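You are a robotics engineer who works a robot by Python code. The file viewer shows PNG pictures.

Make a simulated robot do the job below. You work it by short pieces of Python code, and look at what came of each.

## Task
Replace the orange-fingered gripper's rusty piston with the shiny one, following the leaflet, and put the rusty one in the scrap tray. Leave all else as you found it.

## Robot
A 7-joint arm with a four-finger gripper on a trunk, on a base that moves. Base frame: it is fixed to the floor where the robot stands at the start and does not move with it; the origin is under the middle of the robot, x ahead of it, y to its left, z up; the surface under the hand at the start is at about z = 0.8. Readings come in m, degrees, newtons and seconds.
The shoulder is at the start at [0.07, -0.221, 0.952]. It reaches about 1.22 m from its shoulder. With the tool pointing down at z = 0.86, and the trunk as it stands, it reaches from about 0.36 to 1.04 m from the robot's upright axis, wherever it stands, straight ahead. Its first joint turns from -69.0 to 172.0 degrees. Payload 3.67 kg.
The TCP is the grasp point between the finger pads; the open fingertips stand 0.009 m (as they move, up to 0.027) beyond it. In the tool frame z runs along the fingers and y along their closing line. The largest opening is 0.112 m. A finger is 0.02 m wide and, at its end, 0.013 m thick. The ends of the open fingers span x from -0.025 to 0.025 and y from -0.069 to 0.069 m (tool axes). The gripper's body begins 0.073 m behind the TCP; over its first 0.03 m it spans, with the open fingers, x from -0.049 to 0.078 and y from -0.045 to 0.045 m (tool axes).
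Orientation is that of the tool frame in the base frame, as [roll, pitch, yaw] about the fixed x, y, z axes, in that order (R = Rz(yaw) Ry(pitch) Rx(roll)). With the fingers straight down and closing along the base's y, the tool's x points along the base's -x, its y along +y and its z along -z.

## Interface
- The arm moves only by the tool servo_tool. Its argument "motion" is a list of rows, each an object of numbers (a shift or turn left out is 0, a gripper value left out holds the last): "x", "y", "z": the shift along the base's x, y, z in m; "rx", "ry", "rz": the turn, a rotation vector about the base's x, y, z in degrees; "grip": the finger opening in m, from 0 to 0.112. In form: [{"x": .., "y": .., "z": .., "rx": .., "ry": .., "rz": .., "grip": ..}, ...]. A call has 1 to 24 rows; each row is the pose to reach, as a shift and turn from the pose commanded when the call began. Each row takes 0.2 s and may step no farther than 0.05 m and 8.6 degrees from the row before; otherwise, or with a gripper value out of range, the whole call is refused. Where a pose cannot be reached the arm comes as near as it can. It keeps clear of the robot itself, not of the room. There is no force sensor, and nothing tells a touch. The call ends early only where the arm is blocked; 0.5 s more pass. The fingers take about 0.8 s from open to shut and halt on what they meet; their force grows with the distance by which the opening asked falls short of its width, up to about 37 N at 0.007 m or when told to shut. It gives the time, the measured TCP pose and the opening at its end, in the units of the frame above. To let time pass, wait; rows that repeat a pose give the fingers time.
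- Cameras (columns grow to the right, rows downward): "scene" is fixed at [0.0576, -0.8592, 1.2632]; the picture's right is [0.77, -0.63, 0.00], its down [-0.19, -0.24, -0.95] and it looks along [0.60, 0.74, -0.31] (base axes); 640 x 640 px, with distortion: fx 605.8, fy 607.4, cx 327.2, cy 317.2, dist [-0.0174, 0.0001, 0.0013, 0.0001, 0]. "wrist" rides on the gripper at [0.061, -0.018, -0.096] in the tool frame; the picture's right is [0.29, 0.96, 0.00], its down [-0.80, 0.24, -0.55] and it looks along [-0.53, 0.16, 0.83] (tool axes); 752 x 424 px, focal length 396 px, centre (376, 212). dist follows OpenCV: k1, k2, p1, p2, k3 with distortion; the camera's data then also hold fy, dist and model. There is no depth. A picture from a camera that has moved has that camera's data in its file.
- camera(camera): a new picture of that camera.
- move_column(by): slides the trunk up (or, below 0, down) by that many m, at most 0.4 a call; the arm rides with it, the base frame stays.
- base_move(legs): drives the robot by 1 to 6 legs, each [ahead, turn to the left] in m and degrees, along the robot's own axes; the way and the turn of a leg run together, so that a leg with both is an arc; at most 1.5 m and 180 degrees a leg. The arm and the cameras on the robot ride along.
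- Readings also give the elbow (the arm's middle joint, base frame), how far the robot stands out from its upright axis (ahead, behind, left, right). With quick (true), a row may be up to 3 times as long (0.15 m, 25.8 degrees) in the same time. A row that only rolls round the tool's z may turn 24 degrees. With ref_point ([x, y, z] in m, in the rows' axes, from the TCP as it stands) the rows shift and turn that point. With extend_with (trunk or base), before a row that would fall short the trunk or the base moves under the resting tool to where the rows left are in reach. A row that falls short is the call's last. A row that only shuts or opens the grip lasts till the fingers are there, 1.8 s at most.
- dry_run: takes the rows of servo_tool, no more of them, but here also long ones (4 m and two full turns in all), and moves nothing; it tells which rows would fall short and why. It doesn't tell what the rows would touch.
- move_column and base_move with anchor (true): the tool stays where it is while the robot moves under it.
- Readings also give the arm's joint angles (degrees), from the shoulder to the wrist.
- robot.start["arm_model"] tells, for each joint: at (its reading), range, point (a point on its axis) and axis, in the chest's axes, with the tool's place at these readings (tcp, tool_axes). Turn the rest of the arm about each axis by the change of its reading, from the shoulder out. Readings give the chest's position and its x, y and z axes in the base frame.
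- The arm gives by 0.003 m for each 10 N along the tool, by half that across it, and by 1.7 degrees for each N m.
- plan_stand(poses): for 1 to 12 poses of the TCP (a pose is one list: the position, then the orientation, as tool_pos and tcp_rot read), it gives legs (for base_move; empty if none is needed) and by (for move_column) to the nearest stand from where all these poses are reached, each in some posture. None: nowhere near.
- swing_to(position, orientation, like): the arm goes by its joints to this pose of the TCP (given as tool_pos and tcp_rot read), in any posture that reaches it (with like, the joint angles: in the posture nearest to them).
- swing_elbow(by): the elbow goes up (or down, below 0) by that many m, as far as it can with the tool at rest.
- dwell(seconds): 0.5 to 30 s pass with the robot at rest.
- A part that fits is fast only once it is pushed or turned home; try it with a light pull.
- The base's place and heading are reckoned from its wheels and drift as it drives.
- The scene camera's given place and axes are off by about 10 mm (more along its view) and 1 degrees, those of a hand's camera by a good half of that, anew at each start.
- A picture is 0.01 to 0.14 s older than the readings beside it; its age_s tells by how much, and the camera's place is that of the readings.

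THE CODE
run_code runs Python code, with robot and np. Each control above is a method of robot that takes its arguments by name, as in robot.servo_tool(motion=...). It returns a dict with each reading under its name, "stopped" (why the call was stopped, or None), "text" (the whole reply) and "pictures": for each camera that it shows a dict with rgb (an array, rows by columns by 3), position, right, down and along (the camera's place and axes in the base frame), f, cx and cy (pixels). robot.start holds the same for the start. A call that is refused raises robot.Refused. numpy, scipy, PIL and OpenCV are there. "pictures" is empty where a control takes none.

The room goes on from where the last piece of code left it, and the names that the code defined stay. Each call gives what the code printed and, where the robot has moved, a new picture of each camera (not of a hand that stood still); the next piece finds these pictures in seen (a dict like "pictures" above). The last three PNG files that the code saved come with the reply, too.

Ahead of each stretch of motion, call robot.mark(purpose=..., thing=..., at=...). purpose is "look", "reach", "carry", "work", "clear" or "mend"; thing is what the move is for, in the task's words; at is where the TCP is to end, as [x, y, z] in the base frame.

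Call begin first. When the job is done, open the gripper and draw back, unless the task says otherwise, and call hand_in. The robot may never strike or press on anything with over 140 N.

Request:
begin()

```text
The code runs in /workdir/runs/start0.
t: 0.0
tool_pos: [0.7044, -0.5293, 1.0615]
tcp_rot: [180.0, 0.0, 179.9]
opening: 0.1121
joint angles: [161.6, 18.3, -14.5, 86.5, -12.9, -70.9, -15.7]
elbow: [0.2598, -0.3954, 1.4053]
trunk travel left (down, up): [-0.4, 0.44]
robot x, y, heading: [-0.0003, 0.0007, 0.1]
stands out: [0.761, 0.28, 0.3, 0.607]
chest position: [-0.0, -0.0006, 0.9522]
chest axes: [[1.0, 0.0, -0.0002], [0.0, 1.0, 0.0005], [0.0002, -0.0005, 1.0]]
at 0 s; pictures: scene, wrist
```

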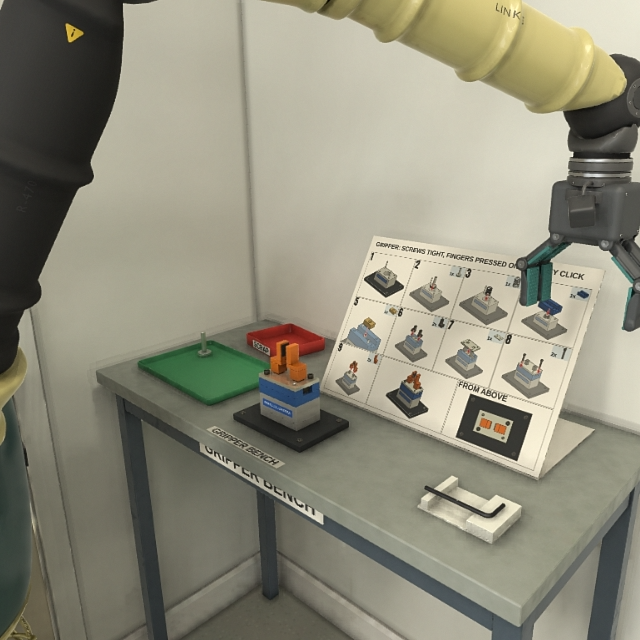

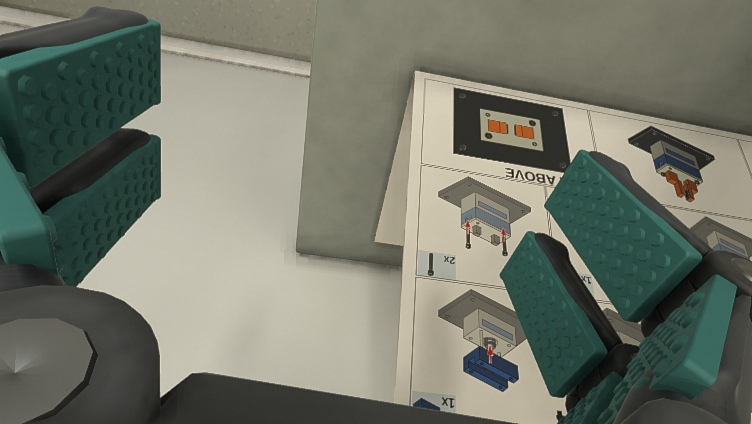

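```python
from PIL import Image
import cv2, json
print(robot.start.keys())
print(robot.start['arm_model'])
P=robot.start['pictures']
for k in P:
    print(k,{a:b for a,b in P[k].items() if a!='rgb'})
def crop(img,box,s,name):
    im=Image.fromarray(np.asarray(img).astype(np.uint8)).crop(box)
    im=im.resize((int(im.width*s),int(im.height*s)),Image.LANCZOS); im.save(name)
crop(P['scene']['rgb'],(315,225,615,490),4,'a.png')
crop(P['scene']['rgb'],(125,310,365,470),5,'b.png')
crop(P['scene']['rgb'],(400,460,540,560),6,'c.png')
```

```text
dict_keys(['stopped', 'text', 't', 'tool_pos', 'tcp_rot', 'opening', 'joint angles', 'elbow', 'trunk travel left (down, up)', 'robot x, y, heading', 'stands out', 'chest position', 'chest axes', 'pictures', 'arm_model'])
{'at': [161.58, 18.35, -14.51, 86.52, -12.89, -70.94, -15.71], 'range': [[-66.0, 170.0], [-23.0, 147.0], [-147.0, 147.0], [2.0, 144.0], [-164.0, 164.0], [-115.0, 115.0], [-172.0, 172.0]], 'point': [[0.0698, -0.1357, 0.0002], [0.0698, -0.221, 0.0002], [0.1166, -0.2701, 0.1407], [0.2584, -0.3932, 0.4547], [0.4071, -0.4436, 0.4385], [0.7042, -0.5273, 0.3324], [0.7043, -0.5274, 0.2774]], 'axis': [[0.0, -1.0, 0.0005], [0.9488, -0.0002, -0.3158], [0.2997, -0.3144, 0.9007], [0.334, 0.919, 0.2096], [0.9102, -0.2567, -0.3251], [-0.271, -0.9626, 0.0014], [0.0011, -0.0018, -1.0]], 'slides': [False, False, False, False, False, False, False], 'tcp': [0.7045, -0.5277, 0.1109], 'tool_axes': [[-1.0, 0.0002, -0.0011], [0.0002, 1.0, -0.0018], [0.0011, -0.0018, -1.0]]}
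scene {'position': array([ 0.0576, -0.8592,  1.2632]), 'right': array([ 0.7743, -0.6329,  0.    ]), 'down': array([-0.1939, -0.2373, -0.9519]), 'along': array([ 0.6024,  0.737 , -0.3064]), 'f': 605.8, 'cx': 327.2, 'cy': 317.2, 'fy': 607.4, 'dist': array([-0.0174,  0.0001,  0.0013,  0.0001,  0.    ]), 'model': 'radial', 'age_s': 0.086}
wrist {'position': array([ 0.6459, -0.5486,  1.159 ]), 'right': array([-2.894e-01,  9.571e-01,  2.000e-04]), 'down': array([0.7965, 0.2408, 0.5546]), 'along': array([ 0.5309,  0.1608, -0.8321]), 'f': 395.6, 'cx': 376.0, 'cy': 212.0, 'age_s': 0.016}
at 0 s; pictures: a.png, b.png, c.png
```

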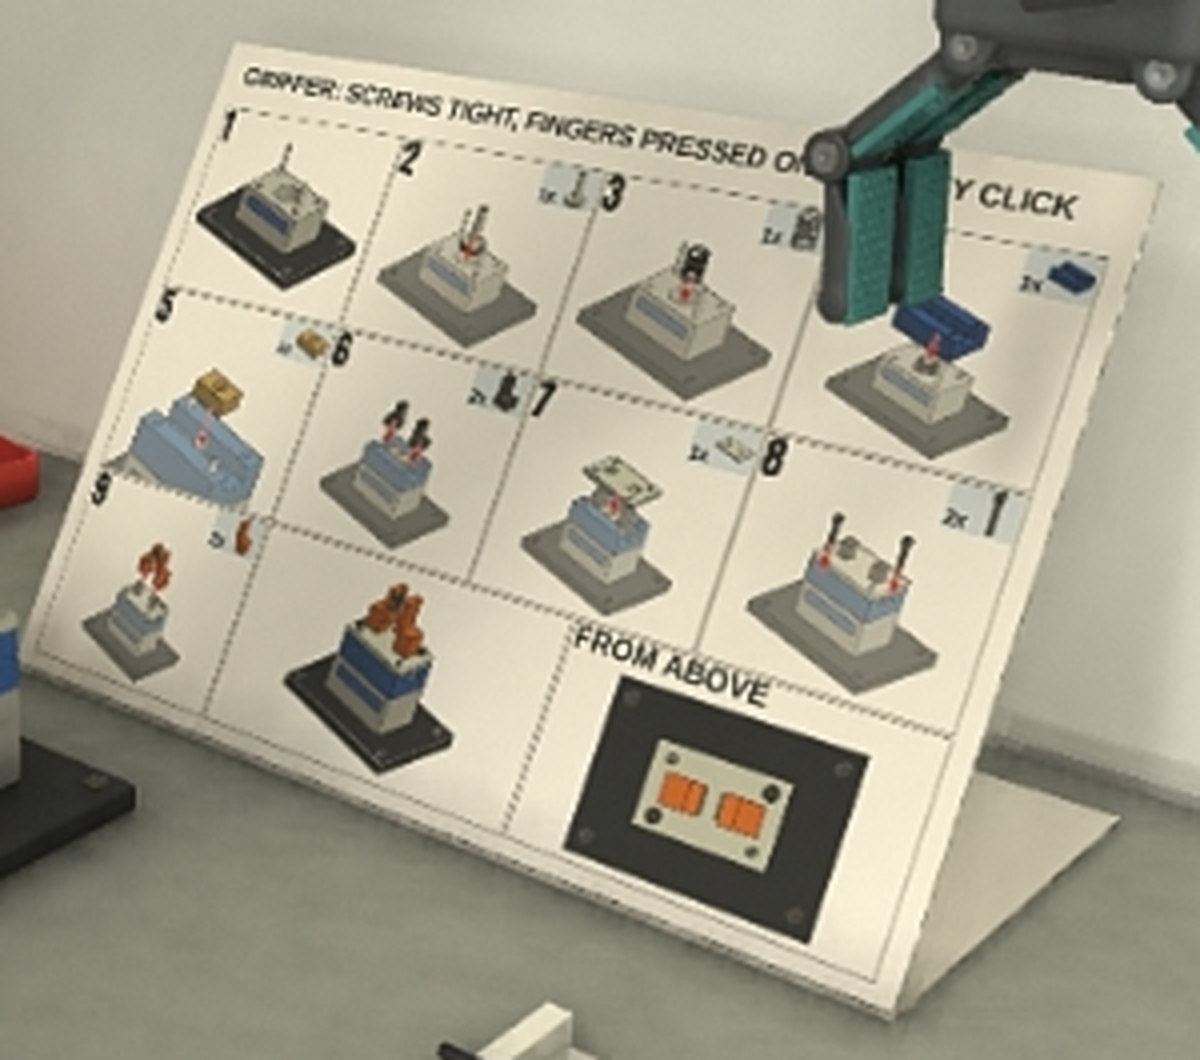

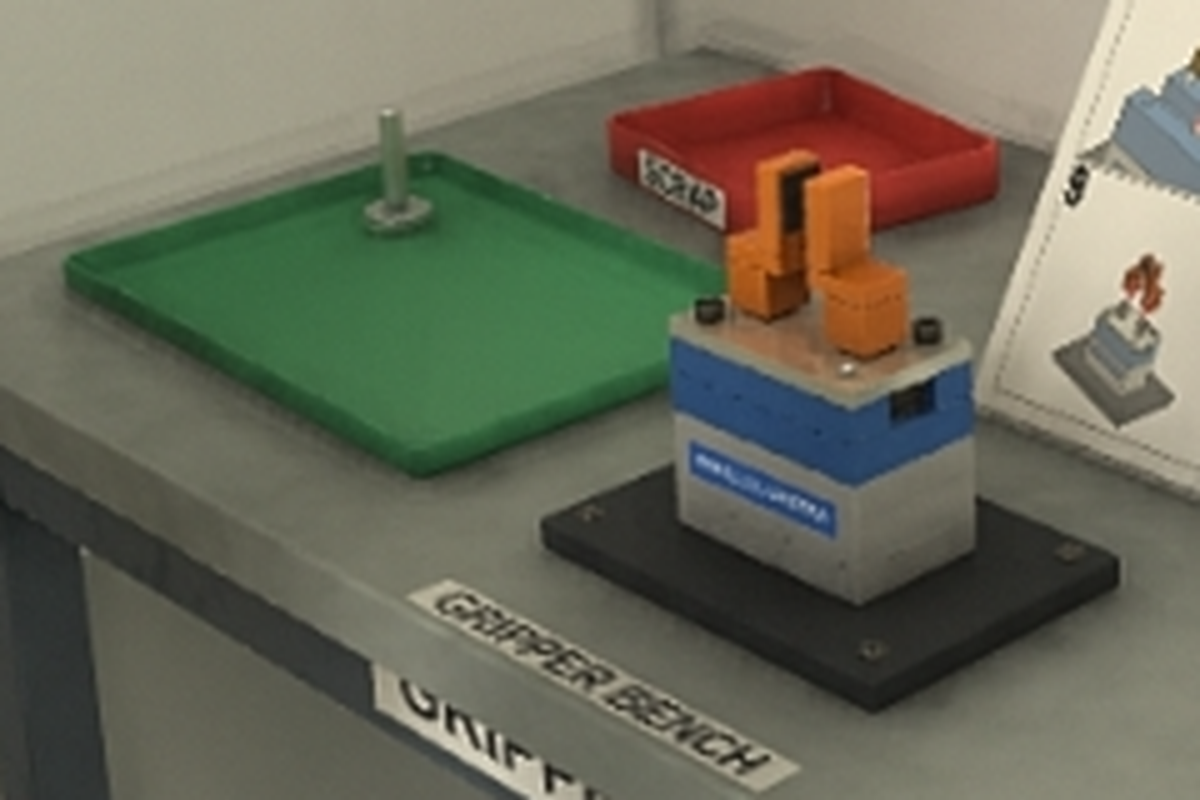

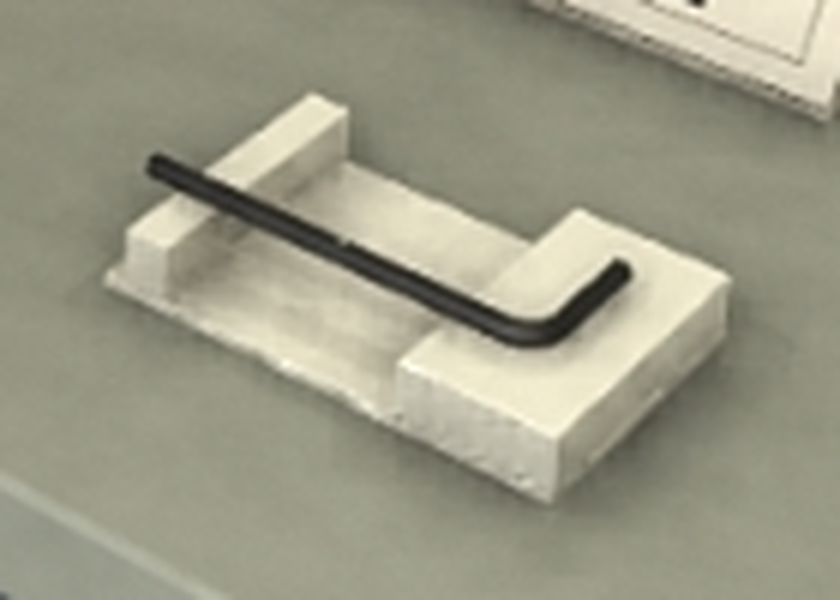

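```python
from scipy.spatial.transform import Rotation as Rot
def ray(pic,u,v):
    f=pic['f']; fy=pic.get('fy',f)
    if 'dist' in pic:
        K=np.array([[f,0,pic['cx']],[0,fy,pic['cy']],[0,0,1]])
        p=cv2.undistortPoints(np.array([[[u,v]]],float),K,np.array(pic['dist'],float))[0,0]
    else: p=np.array([(u-pic['cx'])/f,(v-pic['cy'])/fy])
    d=np.array(pic['right'])*p[0]+np.array(pic['down'])*p[1]+np.array(pic['along'])
    return np.array(pic['position']),d/np.linalg.norm(d)
def onz(pic,u,v,z):
    o,d=ray(pic,u,v); return o+d*(z-o[2])/d[2]
def proj(pic,X):
    X=np.atleast_2d(np.array(X,float))-np.array(pic['position'])
    c=np.stack([X@pic['right'],X@pic['down'],X@pic['along']],1)
    f=pic['f']; fy=pic.get('fy',f)
    x=c[:,0]/c[:,2]; y=c[:,1]/c[:,2]
    if 'dist' in pic:
        k1,k2,p1,p2,k3=pic['dist']; r2=x*x+y*y; g=1+k1*r2+k2*r2**2+k3*r2**3
        x,y=x*g+2*p1*x*y+p2*(r2+2*x*x), y*g+p1*(r2+2*y*y)+2*p2*x*y
    return np.stack([x*f+pic['cx'],y*fy+pic['cy']],1)
S0=P['scene']; W0=P['wrist']
np.set_printoptions(precision=4,suppress=True,linewidth=150)
for n,(u,v) in dict(tableFL=(97,373),tableFR=(521,612),baseL=(233.5,419),baseF=(300,452),baseR=(349,427),greenL=(138,367),greenF=(209,405),greenB=(211,343),piston=(204.5,355),scrapL=(247,345),scrapR=(324,349),hold1=(418,506),hold2=(492,544),hold3=(521,516),leafL=(322,392),leafR=(538,479),leafBack=(595,430)).items():
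    print(n,onz(S0,u,v,0.8))
print(onz(W0,297,252,0.8),onz(W0,415,70,0.8),onz(W0,375,241,0.8))
crop(W0['rgb'],(390,60,752,424),3,'a.png')
```

```text
tableFL [0.3982 0.2654 0.8   ]
tableFR [ 0.5128 -0.6078  0.8   ]
baseL [ 0.505  -0.0687  0.8   ]
baseF [ 0.527  -0.2214  0.8   ]
baseR [ 0.6338 -0.2093  0.8   ]
greenL [0.4724 0.2439 0.8   ]
greenF [0.4991 0.0028 0.8   ]
greenB [0.6527 0.2739 0.8   ]
piston [0.6067 0.2183 0.8   ]
scrapL [0.7075 0.2129 0.8   ]
scrapR [0.8224 0.0873 0.8   ]
hold1 [ 0.5637 -0.4224  0.8   ]
hold2 [ 0.5757 -0.5267  0.8   ]
hold3 [ 0.6471 -0.5176  0.8   ]
leafL [ 0.6829 -0.0793  0.8   ]
leafR [ 0.736  -0.4849  0.8   ]
leafBack [ 0.9292 -0.4644  0.8   ]
[ 0.9555 -0.5514  0.8   ] [ 0.7213 -0.4899  0.8   ] [ 0.9135 -0.4688  0.8   ]
at 0 s; pictures: a.png
```

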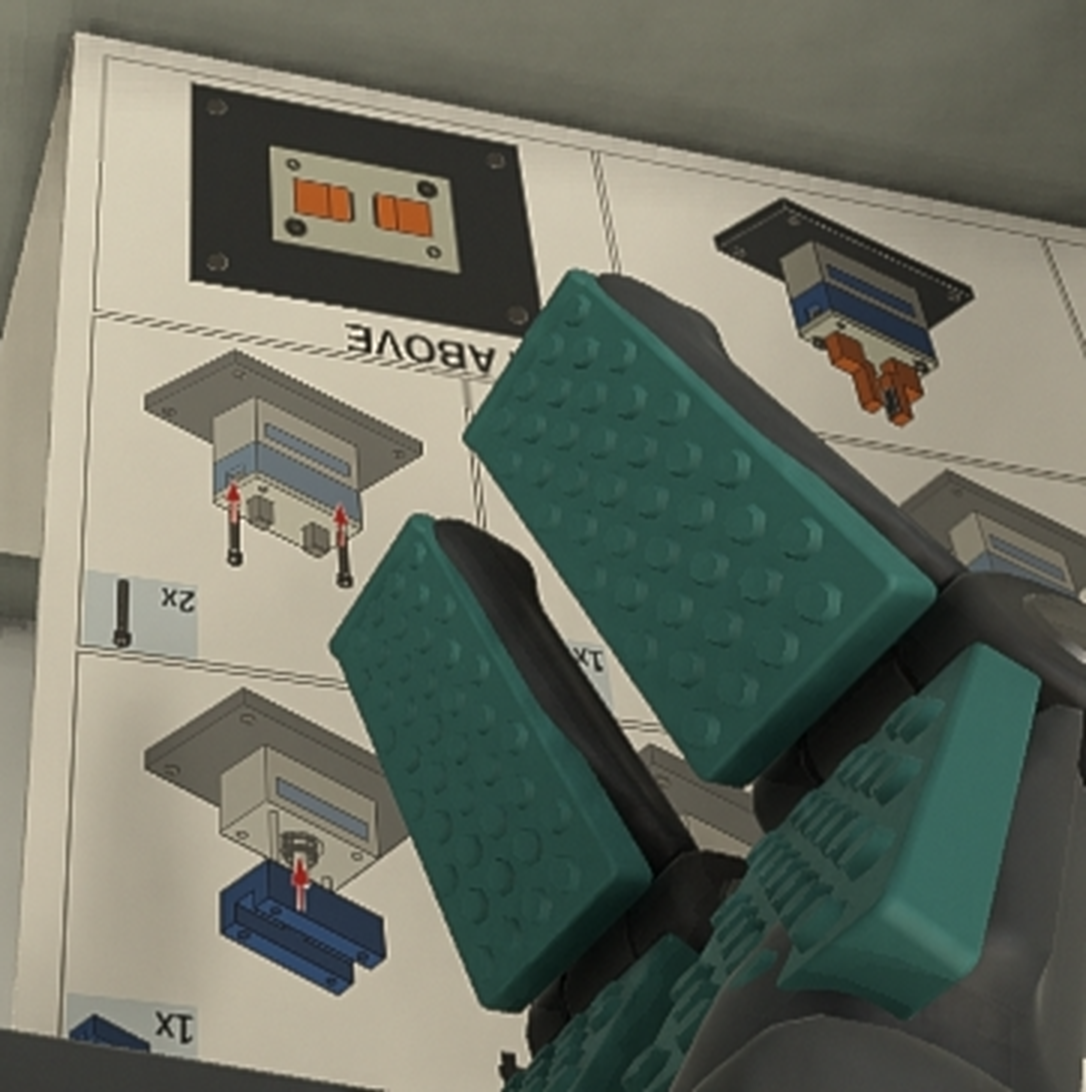

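```python
import pickle, time
def Rrpy(r): return Rot.from_euler('xyz',r,degrees=True).as_matrix()
def rpy(R): return Rot.from_matrix(R).as_euler('xyz',degrees=True)
def Rz(a): return Rot.from_euler('z',a,degrees=True).as_matrix()
def Rx(a): return Rot.from_euler('x',a,degrees=True).as_matrix()
def Ry(a): return Rot.from_euler('y',a,degrees=True).as_matrix()
RD=np.diag([-1.,1,-1])
def Rdown(yaw): return Rz(yaw)@RD
# leaflet top corners
bl=onz(S0,322,392,0.8); br=onz(S0,538,479,0.8)
e=(bl-br)/np.linalg.norm(bl-br)
for (u,v),b in (((373,235),bl),((604,270),br)):
    o,d=ray(S0,u,v); t=((b-o)@e)/(d@e); print(o+d*t)
R0=Rrpy(robot.start['tcp_rot']); p0=np.array(robot.start['tool_pos'])
print(robot.start['tool_pos'],robot.start['tcp_rot'])
print(R0.T@(W0['position']-p0), R0.T@W0['right'],R0.T@W0['down'],R0.T@W0['along'])
print(robot.start['text'])
r=robot.camera(camera='scene'); print(r.keys()); print(r['text'])
crop(r['pictures']['scene']['rgb'],(500,130,640,350),5,'a.png')
```

```text
[ 0.8175 -0.0617  1.067 ]
[ 0.8795 -0.4661  1.0673]
[0.7044, -0.5293, 1.0615] [180.0, 0.0, 179.9]
[ 0.0585 -0.0194 -0.0975] [ 0.2911  0.9566 -0.0002] [-0.7961  0.2422 -0.5546] [-0.5306  0.1617  0.8321]
t: 0.0
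tool_pos: [0.7044, -0.5293, 1.0615]
tcp_rot: [180.0, 0.0, 179.9]
opening: 0.1121
joint angles: [161.6, 18.3, -14.5, 86.5, -12.9, -70.9, -15.7]
elbow: [0.2598, -0.3954, 1.4053]
trunk travel left (down, up): [-0.4, 0.44]
robot x, y, heading: [-0.0003, 0.0007, 0.1]
stands out: [0.761, 0.28, 0.3, 0.607]
chest position: [-0.0, -0.0006, 0.9522]
chest axes: [[1.0, 0.0, -0.0002], [0.0, 1.0, 0.0005], [0.0002, -0.0005, 1.0]]
dict_keys(['stopped', 'text', 'taken', 'pictures'])
taken
at 0 s; pictures: a.png
```

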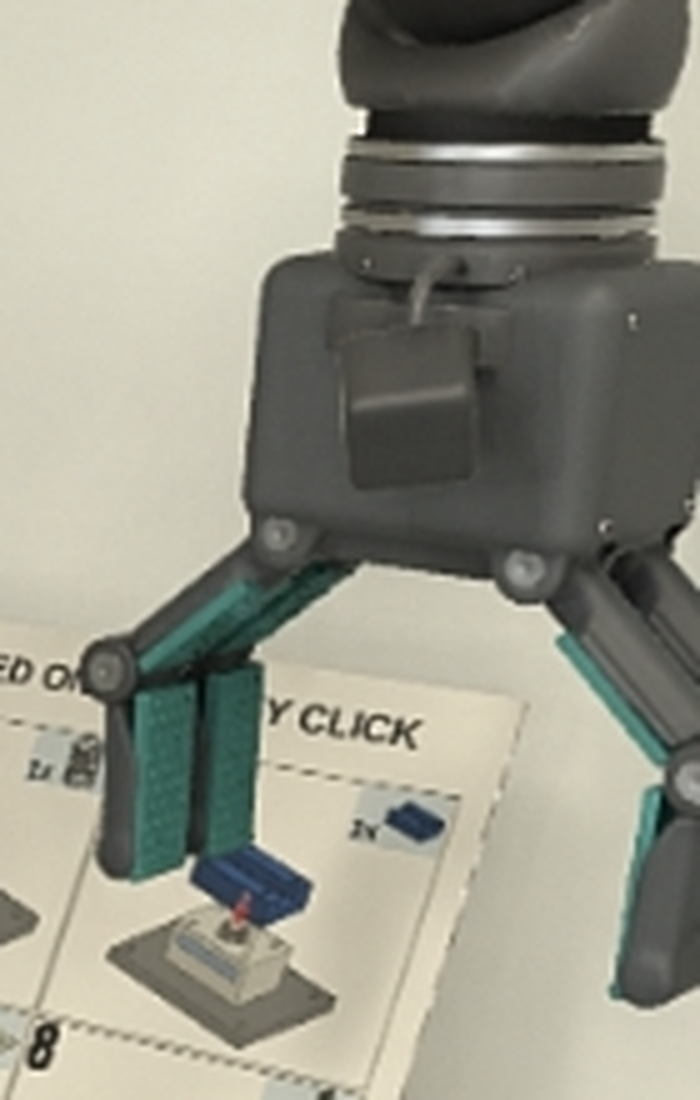

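```python
class St: pass
G=St(); G.p=p0.copy(); G.R=R0.copy(); G.g=0.112; G.last=robot.start; G.pics=[]; G.log=[]
def meas():
    return np.array(G.last['tool_pos']),Rrpy(G.last['tcp_rot'])
def rows_from(poses):
    rows=[]
    for p,R,g in poses:
        d=np.array(p)-G.p; rv=Rot.from_matrix(R@G.R.T).as_rotvec(degrees=True)
        r=dict(x=float(d[0]),y=float(d[1]),z=float(d[2]),rx=float(rv[0]),ry=float(rv[1]),rz=float(rv[2]))
        if g is not None: r['grip']=float(g)
        rows.append(r)
    return rows
def report(r,tag=''):
    p,R=meas()
    print(tag,'t',r['t'],'pos',p,'err(mm)',np.round((p-G.p)*1000,1),'roterr',np.round(Rot.from_matrix(R@G.R.T).as_rotvec(degrees=True),1),'open',r['opening'],'J',r['joint angles'],'STOPPED: '+str(r['stopped']) if r['stopped'] else '')
def send(poses,quiet=False,**kw):
    for i in range(0,len(poses),24):
        ch=poses[i:i+24]
        r=robot.servo_tool(motion=rows_from(ch),**kw)
        G.last=r; G.p=np.array(ch[-1][0],float); G.R=ch[-1][1].copy()
        for c in ch:
            if c[2] is not None: G.g=c[2]
        G.log.append((G.p.copy(),G.R.copy(),G.g,{k:v for k,v in r.items() if k!='pictures'}))
        if r['stopped']:
            report(r); print(r['text']); G.p,G.R=meas(); raise RuntimeError('stopped')
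    if not quiet: report(r)
    return r
def seg(pa,Ra,pb,Rb,ga=None,gb=None,step=0.035,astep=7.5,n=None):
    pa=np.array(pa,float);pb=np.array(pb,float)
    rv=Rot.from_matrix(Rb@Ra.T).as_rotvec()
    if n is None: n=max(1,int(np.ceil(np.linalg.norm(pb-pa)/step-1e-9)),int(np.ceil(np.degrees(np.linalg.norm(rv))/astep-1e-9)))
    out=[]
    for i in range(1,n+1):
        s=i/n
        g=None if gb is None else (gb if ga is None else ga+(gb-ga)*s)
        out.append((pa+(pb-pa)*s,Rot.from_rotvec(rv*s).as_matrix()@Ra,g))
    return out
def path(wps):
    # wps: list of dict(p,R,g,step,astep,n)
    p,R=G.p,G.R; out=[]
    for w in wps:
        pb=np.array(w.get('p',p),float); Rb=w.get('R',R)
        out+=seg(p,R,pb,Rb,None,w.get('g'),w.get('step',0.035),w.get('astep',7.5),w.get('n'))
        p,R=pb,Rb
    return out
def go(*wps,**kw): return send(path(wps),**kw)
def snap(cam='wrist',name=None):
    pic=robot.camera(camera=cam)['pictures'][cam]
    pic['tp'],pic['tR']=meas(); pic['open']=G.last['opening']; pic['cam']=cam; pic['cp']=G.p.copy(); pic['cR']=G.R.copy()
    G.pics.append(pic); pic['id']=len(G.pics)-1
    Image.fromarray(np.asarray(pic['rgb']).astype(np.uint8)).save(f'p{pic["id"]}.jpg',quality=97)
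    print('pic',pic['id'],cam)
    return pic
def show(pic,box=None,s=2,name='a.png',flip=False):
    im=Image.fromarray(np.asarray(pic['rgb']).astype(np.uint8))
    if box: im=im.crop(box)
    im=im.resize((int(im.width*s),int(im.height*s)),Image.LANCZOS)
    if flip: im=im.rotate(180)
    im.save(name)
W0['tp'],W0['tR'],W0['open'],W0['cam'],W0['id']=p0,R0,0.112,'wrist',0; G.pics.append(W0)
robot.mark(purpose='look',thing='leaflet',at=[0.64,-0.33,1.03])
go(dict(p=[0.64,-0.33,1.03],R=Ry(-18)@Rdown(0)))
w=snap(); show(w,None,2,'a.png',True)
print(w['tR'].T@(w['position']-w['tp']), w['tR'].T@w['right'],w['tR'].T@w['down'],w['tR'].T@w['along'])
```

```text
t 2.5 pos [ 0.6418 -0.3268  1.0349] err(mm) [1.8 3.2 4.9] roterr [-0.3  0.1  0. ] open 0.1121 J [169.6, -14.3, -23.8, 116.2, 32.1, -46.4, -39.1] 
pic 1 wrist
[ 0.0598 -0.0196 -0.0943] [ 0.2893  0.9573 -0.0007] [-0.7968  0.2404 -0.5542] [-0.5304  0.1609  0.8323]
at 3 s; pictures: scene, wrist, a.png
```

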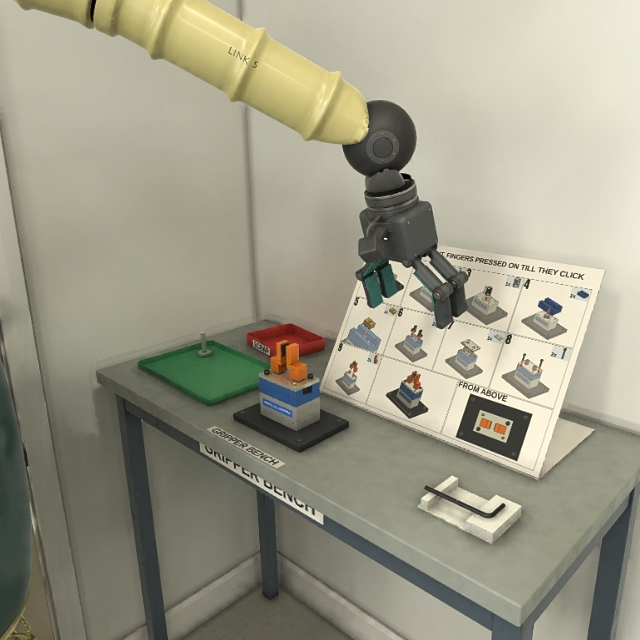

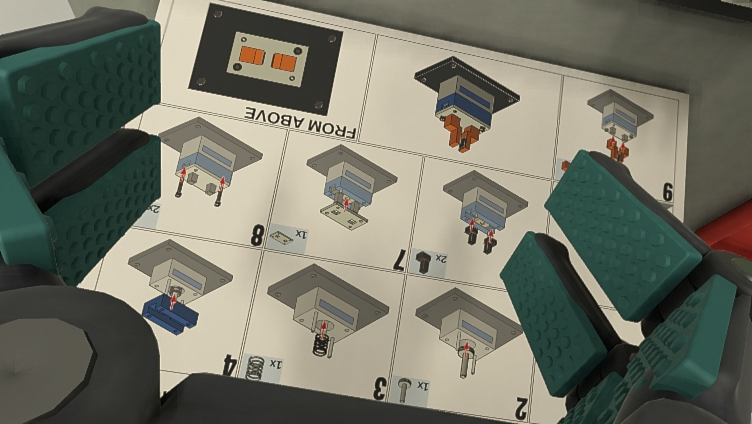

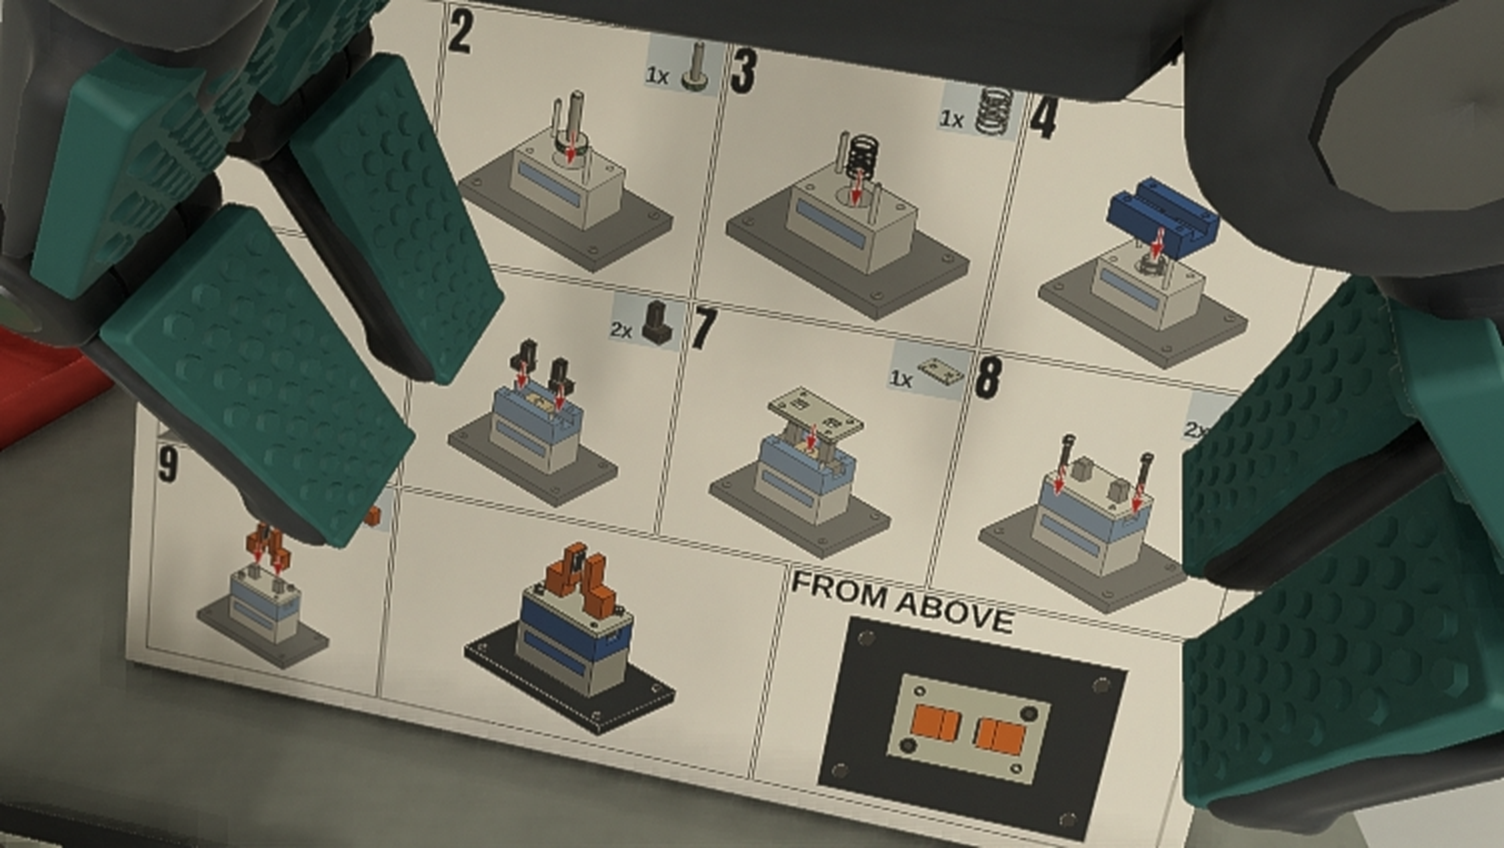

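```python
show(w,(240,250,540,424),5,'a.png',True)
show(w,(140,110,550,285),4,'b.png',True)
show(w,(180,0,680,180),3,'c.png',True)
camT=np.array([0.061,-0.018,-0.096])
for q in G.pics:
    print(q['position']-q['tR']@camT, q['tp'])
print(G.last['text'])
```

```text
[ 0.7069 -0.5307  1.063 ] [ 0.7044 -0.5293  1.0615]
[ 0.6435 -0.3285  1.0337] [ 0.6418 -0.3268  1.0349]
t: 2.5
tool_pos: [0.6418, -0.3268, 1.0349]
tcp_rot: [-179.7, 17.9, -179.9]
opening: 0.1121
joint angles: [169.6, -14.3, -23.8, 116.2, 32.1, -46.4, -39.1]
elbow: [0.1963, -0.109, 1.4447]
joints allow a turn about the tool's z of: [0.0, -130.0]
trunk travel left (down, up): [-0.4, 0.44]
robot x, y, heading: [-0.0003, 0.0007, 0.1]
stands out: [0.668, 0.28, 0.3, 0.406]
chest position: [0.0005, 0.0004, 0.9518]
chest axes: [[1.0, 0.0001, -0.0001], [-0.0001, 1.0, -0.0002], [0.0001, 0.0002, 1.0]]
at 3 s; pictures: a.png, b.png, c.png
```

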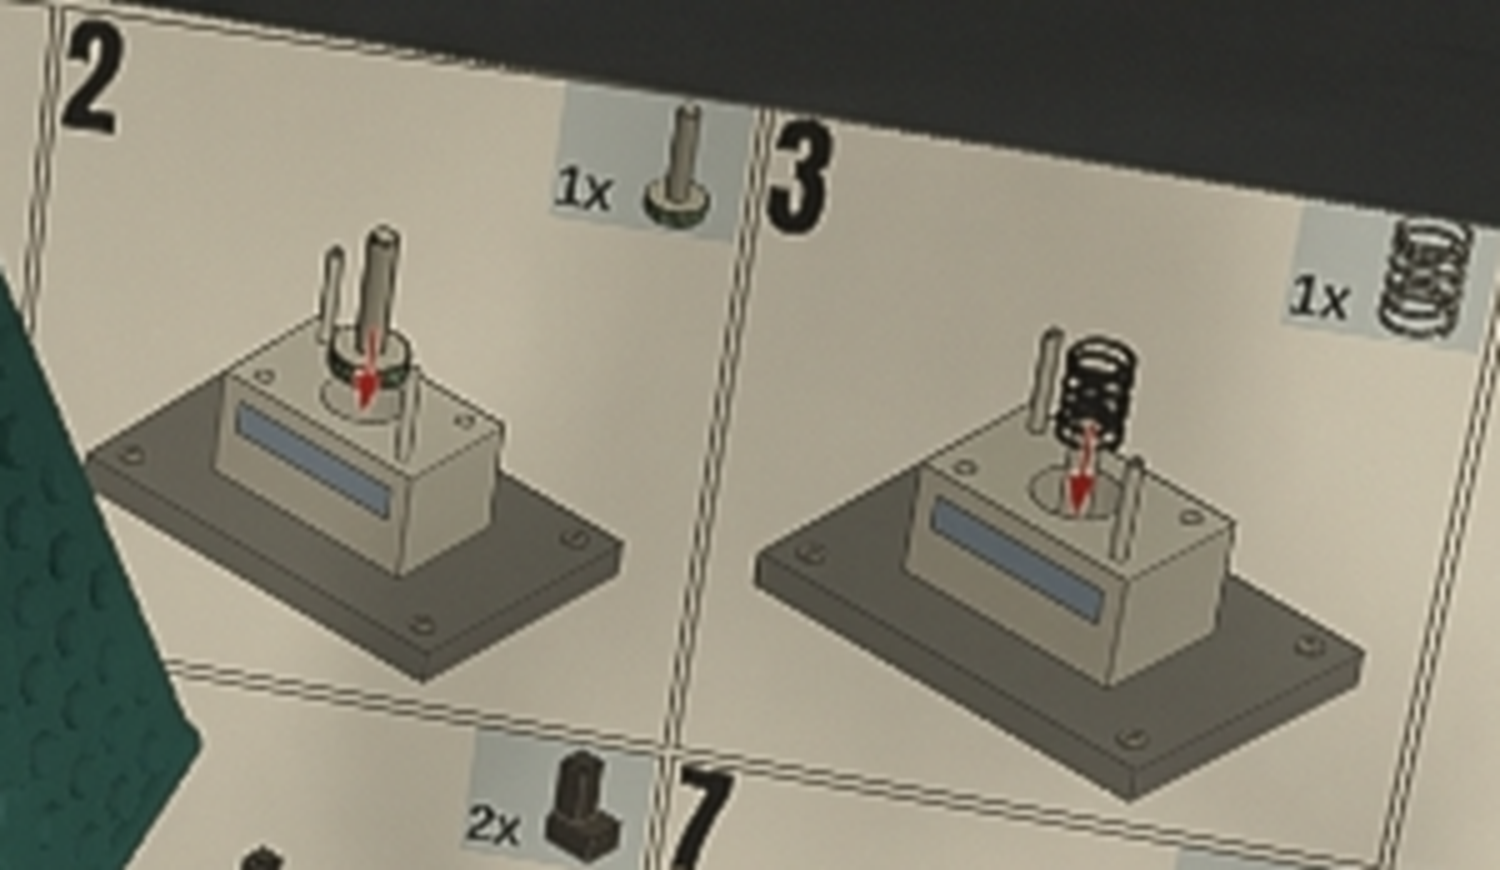

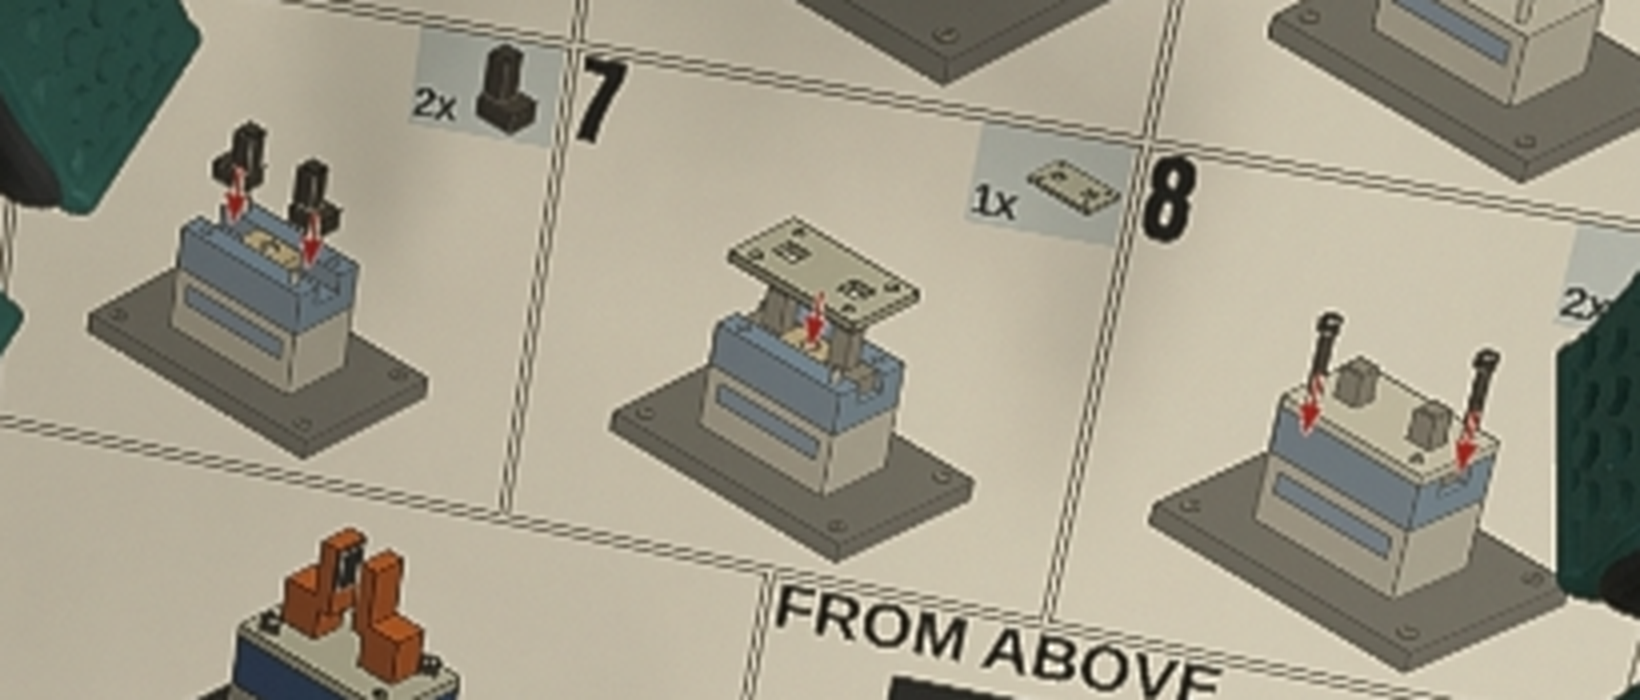

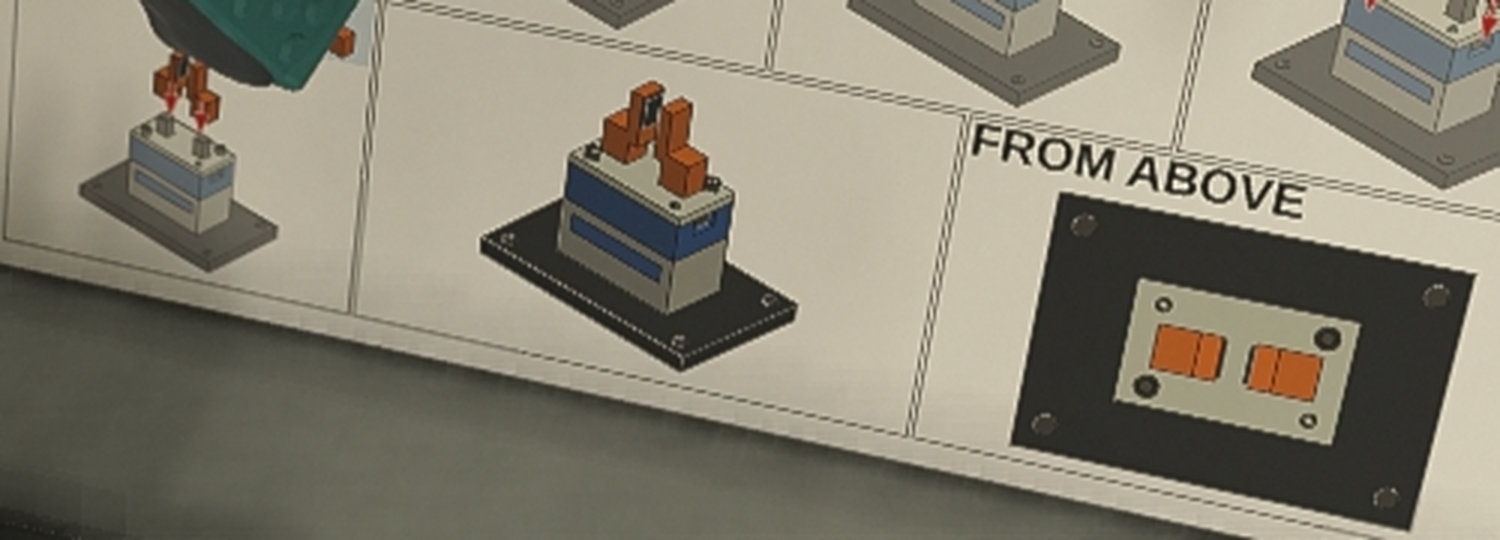

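```python
AM=robot.start['arm_model']
from scipy.optimize import least_squares
def fk(q,chest=np.array([0,0,0.9522])):
    R=np.eye(3); t=np.zeros(3); pts=[]
    for i in range(7):
        a=np.array(AM['axis'][i]);a/=np.linalg.norm(a); p=np.array(AM['point'][i])
        pts.append(R@p+t+chest)
        Ri=Rot.from_rotvec(a*np.radians(q[i]-AM['at'][i])).as_matrix()
        t=t+R@(p-Ri@p); R=R@Ri
    return R@np.array(AM['tcp'])+t+chest, R@np.array(AM['tool_axes']).T, pts
print(fk(G.last['joint angles'])[:2])
lo=np.array(AM['range'])[:,0]; hi=np.array(AM['range'])[:,1]
def ik(p,R,q0,h=0):
    def f(q):
        a,b,_=fk(q,np.array([0,0,0.9522+h]))
        return np.r_[(a-p)*1000,Rot.from_matrix(b@R.T).as_rotvec()*300,0.5*((q-(lo+hi)/2)/((hi-lo)/2))**3]
    s=least_squares(f,np.clip(q0,lo+1,hi-1),bounds=(lo,hi)); return np.round(s.x),np.round(np.linalg.norm(s.fun[:6]),1)
q0=np.array(G.last['joint angles'])
for h in (0,0.1,0.2):
    print(h)
    for p,y in (([0.57,-0.14,0.9],97),([0.57,-0.14,0.9],-83),([0.57,-0.14,1.0],7),([0.55,0.15,0.83],97),([0.55,0.15,0.95],-83),([0.76,0.15,0.85],7),([0.6,-0.47,0.83],97)):
        print(p,y,ik(np.array(p),Rdown(y),q0,h))
def dry(poses):
    r=robot.dry_run(motion=rows_from(poses)); print(r['text']); return r
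r=dry([(np.array([0.57,-0.14,1.0]),Rdown(7),None),(np.array([0.57,-0.14,0.9]),Rdown(97),None),(np.array([0.55,0.2,0.95]),Rdown(97),None),(np.array([0.55,0.2,0.83]),Rdown(97),None)])
r=dry([(np.array([0.57,-0.14,1.0]),Rdown(7),None),(np.array([0.57,-0.14,0.9]),Rdown(-83),None),(np.array([0.55,0.2,0.95]),Rdown(-83),None),(np.array([0.55,0.2,0.83]),Rdown(-83),None)])
```

```text
(array([ 0.6412, -0.3271,  1.0343]), array([[-0.9517,  0.0003,  0.307 ],
       [-0.0018,  1.    , -0.0066],
       [-0.307 , -0.0068, -0.9517]]))
0
[0.57, -0.14, 0.9] 97 (array([131.,  46.,  63., 124., -64., -79., -28.]), np.float64(0.0))
[0.57, -0.14, 0.9] -83 (array([143.,  40.,  49., 124., -58., -70., 146.]), np.float64(0.0))
[0.57, -0.14, 1.0] 7 (array([170., -23.,  -8., 115.,  28., -64., -26.]), np.float64(30.0))
[0.55, 0.15, 0.83] 97 (array([122.,  13.,  70., 113., -64., -69.,  -7.]), np.float64(0.0))
[0.55, 0.15, 0.95] -83 (array([148.,   6.,  55., 108., -34., -61., 150.]), np.float64(0.0))
[0.76, 0.15, 0.85] 7 (array([119.,   8.,  63.,  84., -58., -73.,  58.]), np.float64(0.0))
[0.6, -0.47, 0.83] 97 (array([ 158.,   15.,  -20.,  116.,  -10.,  -39., -113.]), np.float64(0.0))
0.1
[0.57, -0.14, 0.9] 97 (array([126.,  45.,  58., 127., -73., -71., -25.]), np.float64(0.0))
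[0.57, -0.14, 0.9] -83 (array([152.,  17.,  22., 127., -41., -38., 130.]), np.float64(0.0))
[0.57, -0.14, 1.0] 7 (array([131.,  46.,  63., 124., -64., -79.,  62.]), np.float64(0.0))
[0.55, 0.15, 0.83] 97 (array([114.,  11.,  66., 114., -74., -64.,  -3.]), np.float64(0.0))
[0.55, 0.15, 0.95] -83 (array([145.,  -0.,  48., 112., -34., -49., 150.]), np.float64(0.0))
[0.76, 0.15, 0.85] 7 (array([112.,   8.,  62.,  86., -65., -69.,  61.]), np.float64(0.0))
[0.6, -0.47, 0.83] 97 (array([ 151.,   23.,  -15.,  117.,  -24.,  -30., -101.]), np.float64(0.0))
0.2
[0.57, -0.14, 0.9] 97 (array([120.,  42.,  50., 128., -82., -63., -21.]), np.float64(0.0))
[0.57, -0.14, 0.9] -83 (array([145.,   3.,  13., 128., -28., -21., 118.]), np.float64(0.0))
[0.57, -0.14, 1.0] 7 (array([126.,  45.,  57., 127., -73., -71.,  65.]), np.float64(0.0))
[0.55, 0.15, 0.83] 97 (array([106.,   9.,  63., 113., -84., -61.,   1.]), np.float64(0.0))
[0.55, 0.15, 0.95] -83 (array([141.,  -7.,  42., 114., -36., -37., 151.]), np.float64(0.0))
[0.76, 0.15, 0.85] 7 (array([104.,   7.,  61.,  85., -72., -65.,  63.]), np.float64(0.0))
[0.6, -0.47, 0.83] 97 (array([141.,  30., -11., 116., -41., -24., -86.]), np.float64(0.0))
would fall short: row 1, 2, 3, 4 (row 1: the arm would meet the robot's body; short by 0.205 m and 19.0 degrees; another posture of the arm reaches the last pose; with extend_with the robot looks for a place from which the rows are in reach)
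would fall short: row 1, 2, 3, 4 (row 1: the arm would meet the robot's body; short by 0.205 m and 19.0 degrees; another posture of the arm reaches the last pose; with extend_with the robot looks for a place from which the rows are in reach)
at 3 s; pictures: scene, wrist
```

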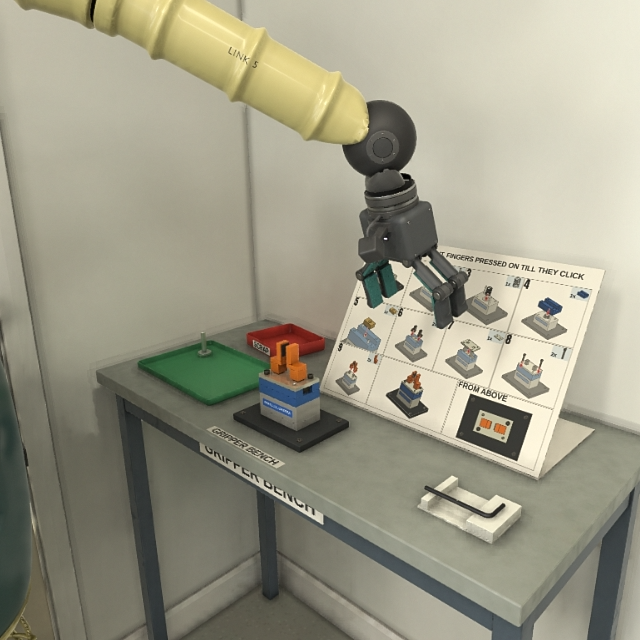

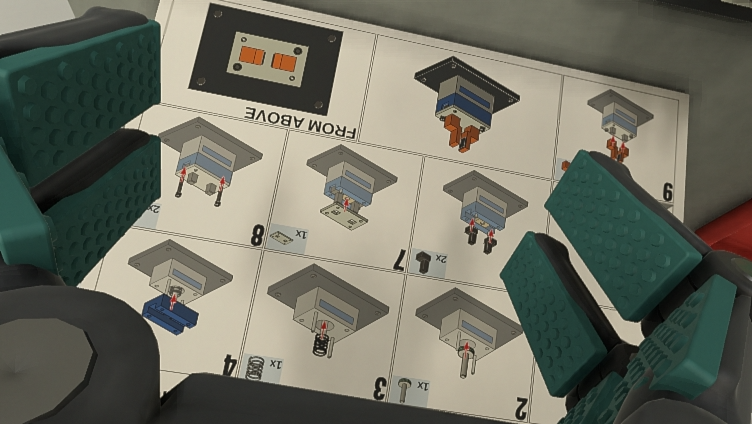

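```python
def ik2(p,R,q0,j2,h=0):
    def f(q):
        a,b,_=fk(q,np.array([0,0,0.9522+h]))
        return np.r_[(a-p)*1000,Rot.from_matrix(b@R.T).as_rotvec()*300,0.1*(q[1]-j2)]
    s=least_squares(f,np.clip(q0,lo+1,hi-1),bounds=(lo,hi)); return np.round(s.x,1),np.round(np.linalg.norm(s.fun[:6]),1)
def occl(q,h,tgt):
    _,_,pts=fk(q,np.array([0,0,0.9522+h])); c=S0['position']; d=np.array(tgt)-c; d/=np.linalg.norm(d); m=9
    for a,b in ((pts[1],pts[3]),(pts[3],pts[5])):
        for s in np.linspace(0,1,20):
            x=a+(b-a)*s-c; m=min(m,np.linalg.norm(x-(x@d)*d))
    return round(m,3),pts[3]
qs=np.array([140,30,45,120,-50,-70,40.])
for h in (0,0.1):
  for p,R in (([0.61,-0.17,1.02],Ry(-15)@Rdown(0)),([0.57,-0.14,0.9],Rdown(97)),([0.55,0.15,0.83],Rdown(97))):
    for j2 in (10,25,40):
        q,e=ik2(np.array(p),R,qs,j2,h); print(h,p,q,e,occl(q,h,[0.57,-0.14,0.87]))
```

```text
0 [0.61, -0.17, 1.02] [170.   24.2  24.5 120.4 -40.7 -51.9  42.7] 0.0 (np.float64(0.284), array([ 0.1859, -0.4201,  1.42  ]))
0 [0.61, -0.17, 1.02] [169.6  25.   25.2 120.4 -41.7 -52.5  43.6] 0.0 (np.float64(0.28), array([ 0.1885, -0.4265,  1.4166]))
0 [0.61, -0.17, 1.02] [157.4  40.   43.9 120.4 -58.7 -67.5  58. ] 0.0 (np.float64(0.179), array([ 0.2534, -0.5357,  1.3253]))
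0 [0.57, -0.14, 0.9] [164.1  10.   16.8 124.1 -19.8 -44.9 -68.8] 0.0 (np.float64(0.23), array([ 0.2442, -0.3007,  1.4372]))
0 [0.57, -0.14, 0.9] [157.5  25.   29.  124.1 -40.7 -53.8 -48.9] 0.0 (np.float64(0.23), array([ 0.2825, -0.4245,  1.3827]))
0 [0.57, -0.14, 0.9] [143.3  40.   48.7 124.1 -57.4 -69.4 -33.6] 0.0 (np.float64(0.133), array([ 0.3377, -0.5341,  1.2718]))
0 [0.55, 0.15, 0.83] [128.3  10.   63.6 112.8 -58.3 -61.9 -11.3] 0.0 (np.float64(0.201), array([ 0.4862, -0.2789,  1.2607]))
0 [0.55, 0.15, 0.83] [101.7  16.2  90.  112.8 -78.4 -88.6  -0.5] 0.0 (np.float64(0.062), array([ 0.5687, -0.331 ,  1.0559]))
0 [0.55, 0.15, 0.83] [101.7  16.2  90.  112.8 -78.4 -88.6  -0.5] 0.0 (np.float64(0.062), array([ 0.5687, -0.331 ,  1.0559]))
0.1 [0.61, -0.17, 1.02] [167.9  10.   12.8 126.3 -28.4 -31.9  31.8] 0.0 (np.float64(0.318), array([ 0.2122, -0.3031,  1.5471]))
0.1 [0.61, -0.17, 1.02] [162.7  25.   23.9 126.3 -52.6 -43.   53. ] 0.0 (np.float64(0.309), array([ 0.2437, -0.4271,  1.4986]))
0.1 [0.61, -0.17, 1.02] [151.6  40.   40.5 126.3 -68.3 -59.6  64.9] 0.0 (np.float64(0.232), array([ 0.2909, -0.5369,  1.4032]))
0.1 [0.57, -0.14, 0.9] [154.6  10.   16.9 127.2 -29.3 -34.  -60.6] 0.0 (np.float64(0.23), array([ 0.3218, -0.3006,  1.5018]))
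0.1 [0.57, -0.14, 0.9] [148.   25.   28.5 127.2 -52.5 -45.6 -40. ] 0.0 (np.float64(0.23), array([ 0.3506, -0.4248,  1.4415]))
0.1 [0.57, -0.14, 0.9] [134.3  40.   47.1 127.2 -68.2 -63.3 -27.7] 0.0 (np.float64(0.181), array([ 0.3845, -0.5347,  1.3251]))
0.1 [0.55, 0.15, 0.83] [116.6  10.   63.9 114.  -72.1 -61.6  -3.7] 0.0 (np.float64(0.224), array([ 0.54  , -0.2789,  1.27  ]))
0.1 [0.55, 0.15, 0.83] [ 89.9  16.1  90.  114.  -90.1 -90.    0.9] 0.0 (np.float64(0.084), array([ 0.5795, -0.3302,  1.0517]))
0.1 [0.55, 0.15, 0.83] [ 89.9  16.1  90.  114.  -90.1 -90.    0.9] 0.0 (np.float64(0.084), array([ 0.5795, -0.3302,  1.0517]))
at 3 s; pictures: none, as the robot has not moved
```

```python
qa=np.array(G.last['joint angles'])
pt=np.array([0.60,-0.16,1.04]); Rt=Ry(-8)@Rdown(0)
qb,e=ik2(pt,Rt,qs,35,0.1); print(qb,e)
for s in np.linspace(0,1,9):
    a,b,pts=fk(qa+(qb-qa)*s,np.array([0,0,1.0522])); print(a,b[:,2],pts[3])
def vcam(p,R):
    c=dict(position=np.array(p)+R@camT,right=R@np.array([0.2902,0.957,0]),down=R@np.array([-0.7965,0.2413,-0.5544]),along=R@np.array([-0.5305,0.1613,0.8322]),f=395.6,cx=376,cy=212)
    return c
c=vcam(pt,Rt)
# panel 5, panel 1, assembly
nrm=np.cross(e if False else (bl-br),np.array([0.8175,-0.0617,1.067])-bl)
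def onleaf(u,v):
    o,d=ray(S0,u,v); return o+d*((bl-o)@nrm)/(d@nrm)
print(proj(c,[onleaf(363,335),onleaf(385,278),[0.57,-0.14,0.88]]))
```

```text
[155.2  35.   37.2 122.8 -54.8 -60.6  56.6] 0.0
[ 0.6412 -0.3271  1.1343] [ 0.307  -0.0066 -0.9517] [ 0.1943 -0.1066  1.5456]
[ 0.6254 -0.2953  1.0781] [ 0.1368  0.0488 -0.9894] [ 0.2132 -0.1572  1.5496]
[ 0.6071 -0.2651  1.0378] [-0.0061  0.0701 -0.9975] [ 0.2306 -0.2083  1.5482]
[ 0.5905 -0.2383  1.0117] [-0.1074  0.0621 -0.9923] [ 0.2461 -0.2593  1.5415]
[ 0.5787 -0.2155  0.9974] [-0.1584  0.0356 -0.9867] [ 0.2593 -0.31    1.5299]
[ 0.5737 -0.1964  0.9935] [-0.1557  0.0047 -0.9878] [ 0.2696 -0.3599  1.5135]
[ 0.576  -0.1807  0.9991] [-0.1008 -0.0169 -0.9948] [ 0.2768 -0.4087  1.4926]
[ 0.5853 -0.1683  1.0145] [ 0.0008 -0.0198 -0.9998] [ 0.2804 -0.4558  1.4675]
[ 0.6001 -0.1601  1.0405] [ 0.1402 -0.0008 -0.9901] [ 0.2801 -0.501   1.4386]
[[378.2702 241.0179]
 [350.991  386.8082]
 [436.9079  -8.8954]]
at 3 s; pictures: none, as the robot has not moved
```

```python
pt=np.array([0.585,-0.155,1.05]); Rt=Rdown(0)
qb,e_=ik2(pt,Rt,qs,35,0.1); print(qb,e_)
print(min(fk(qa+(qb-qa)*s,np.array([0,0,1.0522]))[0][2] for s in np.linspace(0,1,20)))
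print(proj(vcam(pt,Rt),[onleaf(363,335),onleaf(385,278),[0.57,-0.14,0.88]]))
robot.mark(purpose='reach',thing='orange fingers of the gripper',at=pt.tolist())
r=robot.move_column(by=0.1); G.last=r; print(r['tool_pos'],r['stopped'])
r=robot.swing_to(position=pt.tolist(),orientation=rpy(Rt).tolist(),like=qb.tolist()); G.last=r; G.p=pt.copy(); G.R=Rt.copy(); report(r); print(r['text'])
w=snap(); show(w,None,2,'a.png',True)
def fkm(r=None):
    r=r or G.last
    a,b,_=fk(r['joint angles'],np.array([0,0,r['chest position'][2]])); return a,b
print(w['position']-w['tR']@camT, fkm()[0])
```

```text
[153.5  35.   39.4 120.1 -47.4 -67.4  53. ] 0.0
1.0004339595837934
[[359.9606 278.4265]
 [334.3331 425.8611]
 [404.7246  49.9282]]
[0.6415, -0.3291, 1.1348] None
 t 8.9 pos [ 0.5854 -0.1551  1.0495] err(mm) [ 0.4 -0.1 -0.5] roterr [-0.  -0.1  0. ] open 0.1121 J [153.0, 35.5, 40.3, 120.1, -48.1, -68.2, 53.6] 
t: 8.9
tool_pos: [0.5854, -0.1551, 1.0495]
tcp_rot: [-180.0, 0.1, -180.0]
opening: 0.1121
joint angles: [153.0, 35.5, 40.3, 120.1, -48.1, -68.2, 53.6]
elbow: [0.2911, -0.505, 1.43]
trunk travel left (down, up): [-0.5, 0.34]
robot x, y, heading: [-0.0003, 0.0007, 0.1]
stands out: [0.648, 0.28, 0.3, 0.6]
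chest position: [0.0006, -0.0008, 1.0521]
chest axes: [[1.0, 0.0, -0.0001], [0.0, 1.0, 0.0005], [0.0001, -0.0005, 1.0]]
pic 2 wrist
[ 0.5863 -0.1566  1.0502] [ 0.5846 -0.1549  1.051 ]
at 9 s; pictures: scene, wrist, a.png
```

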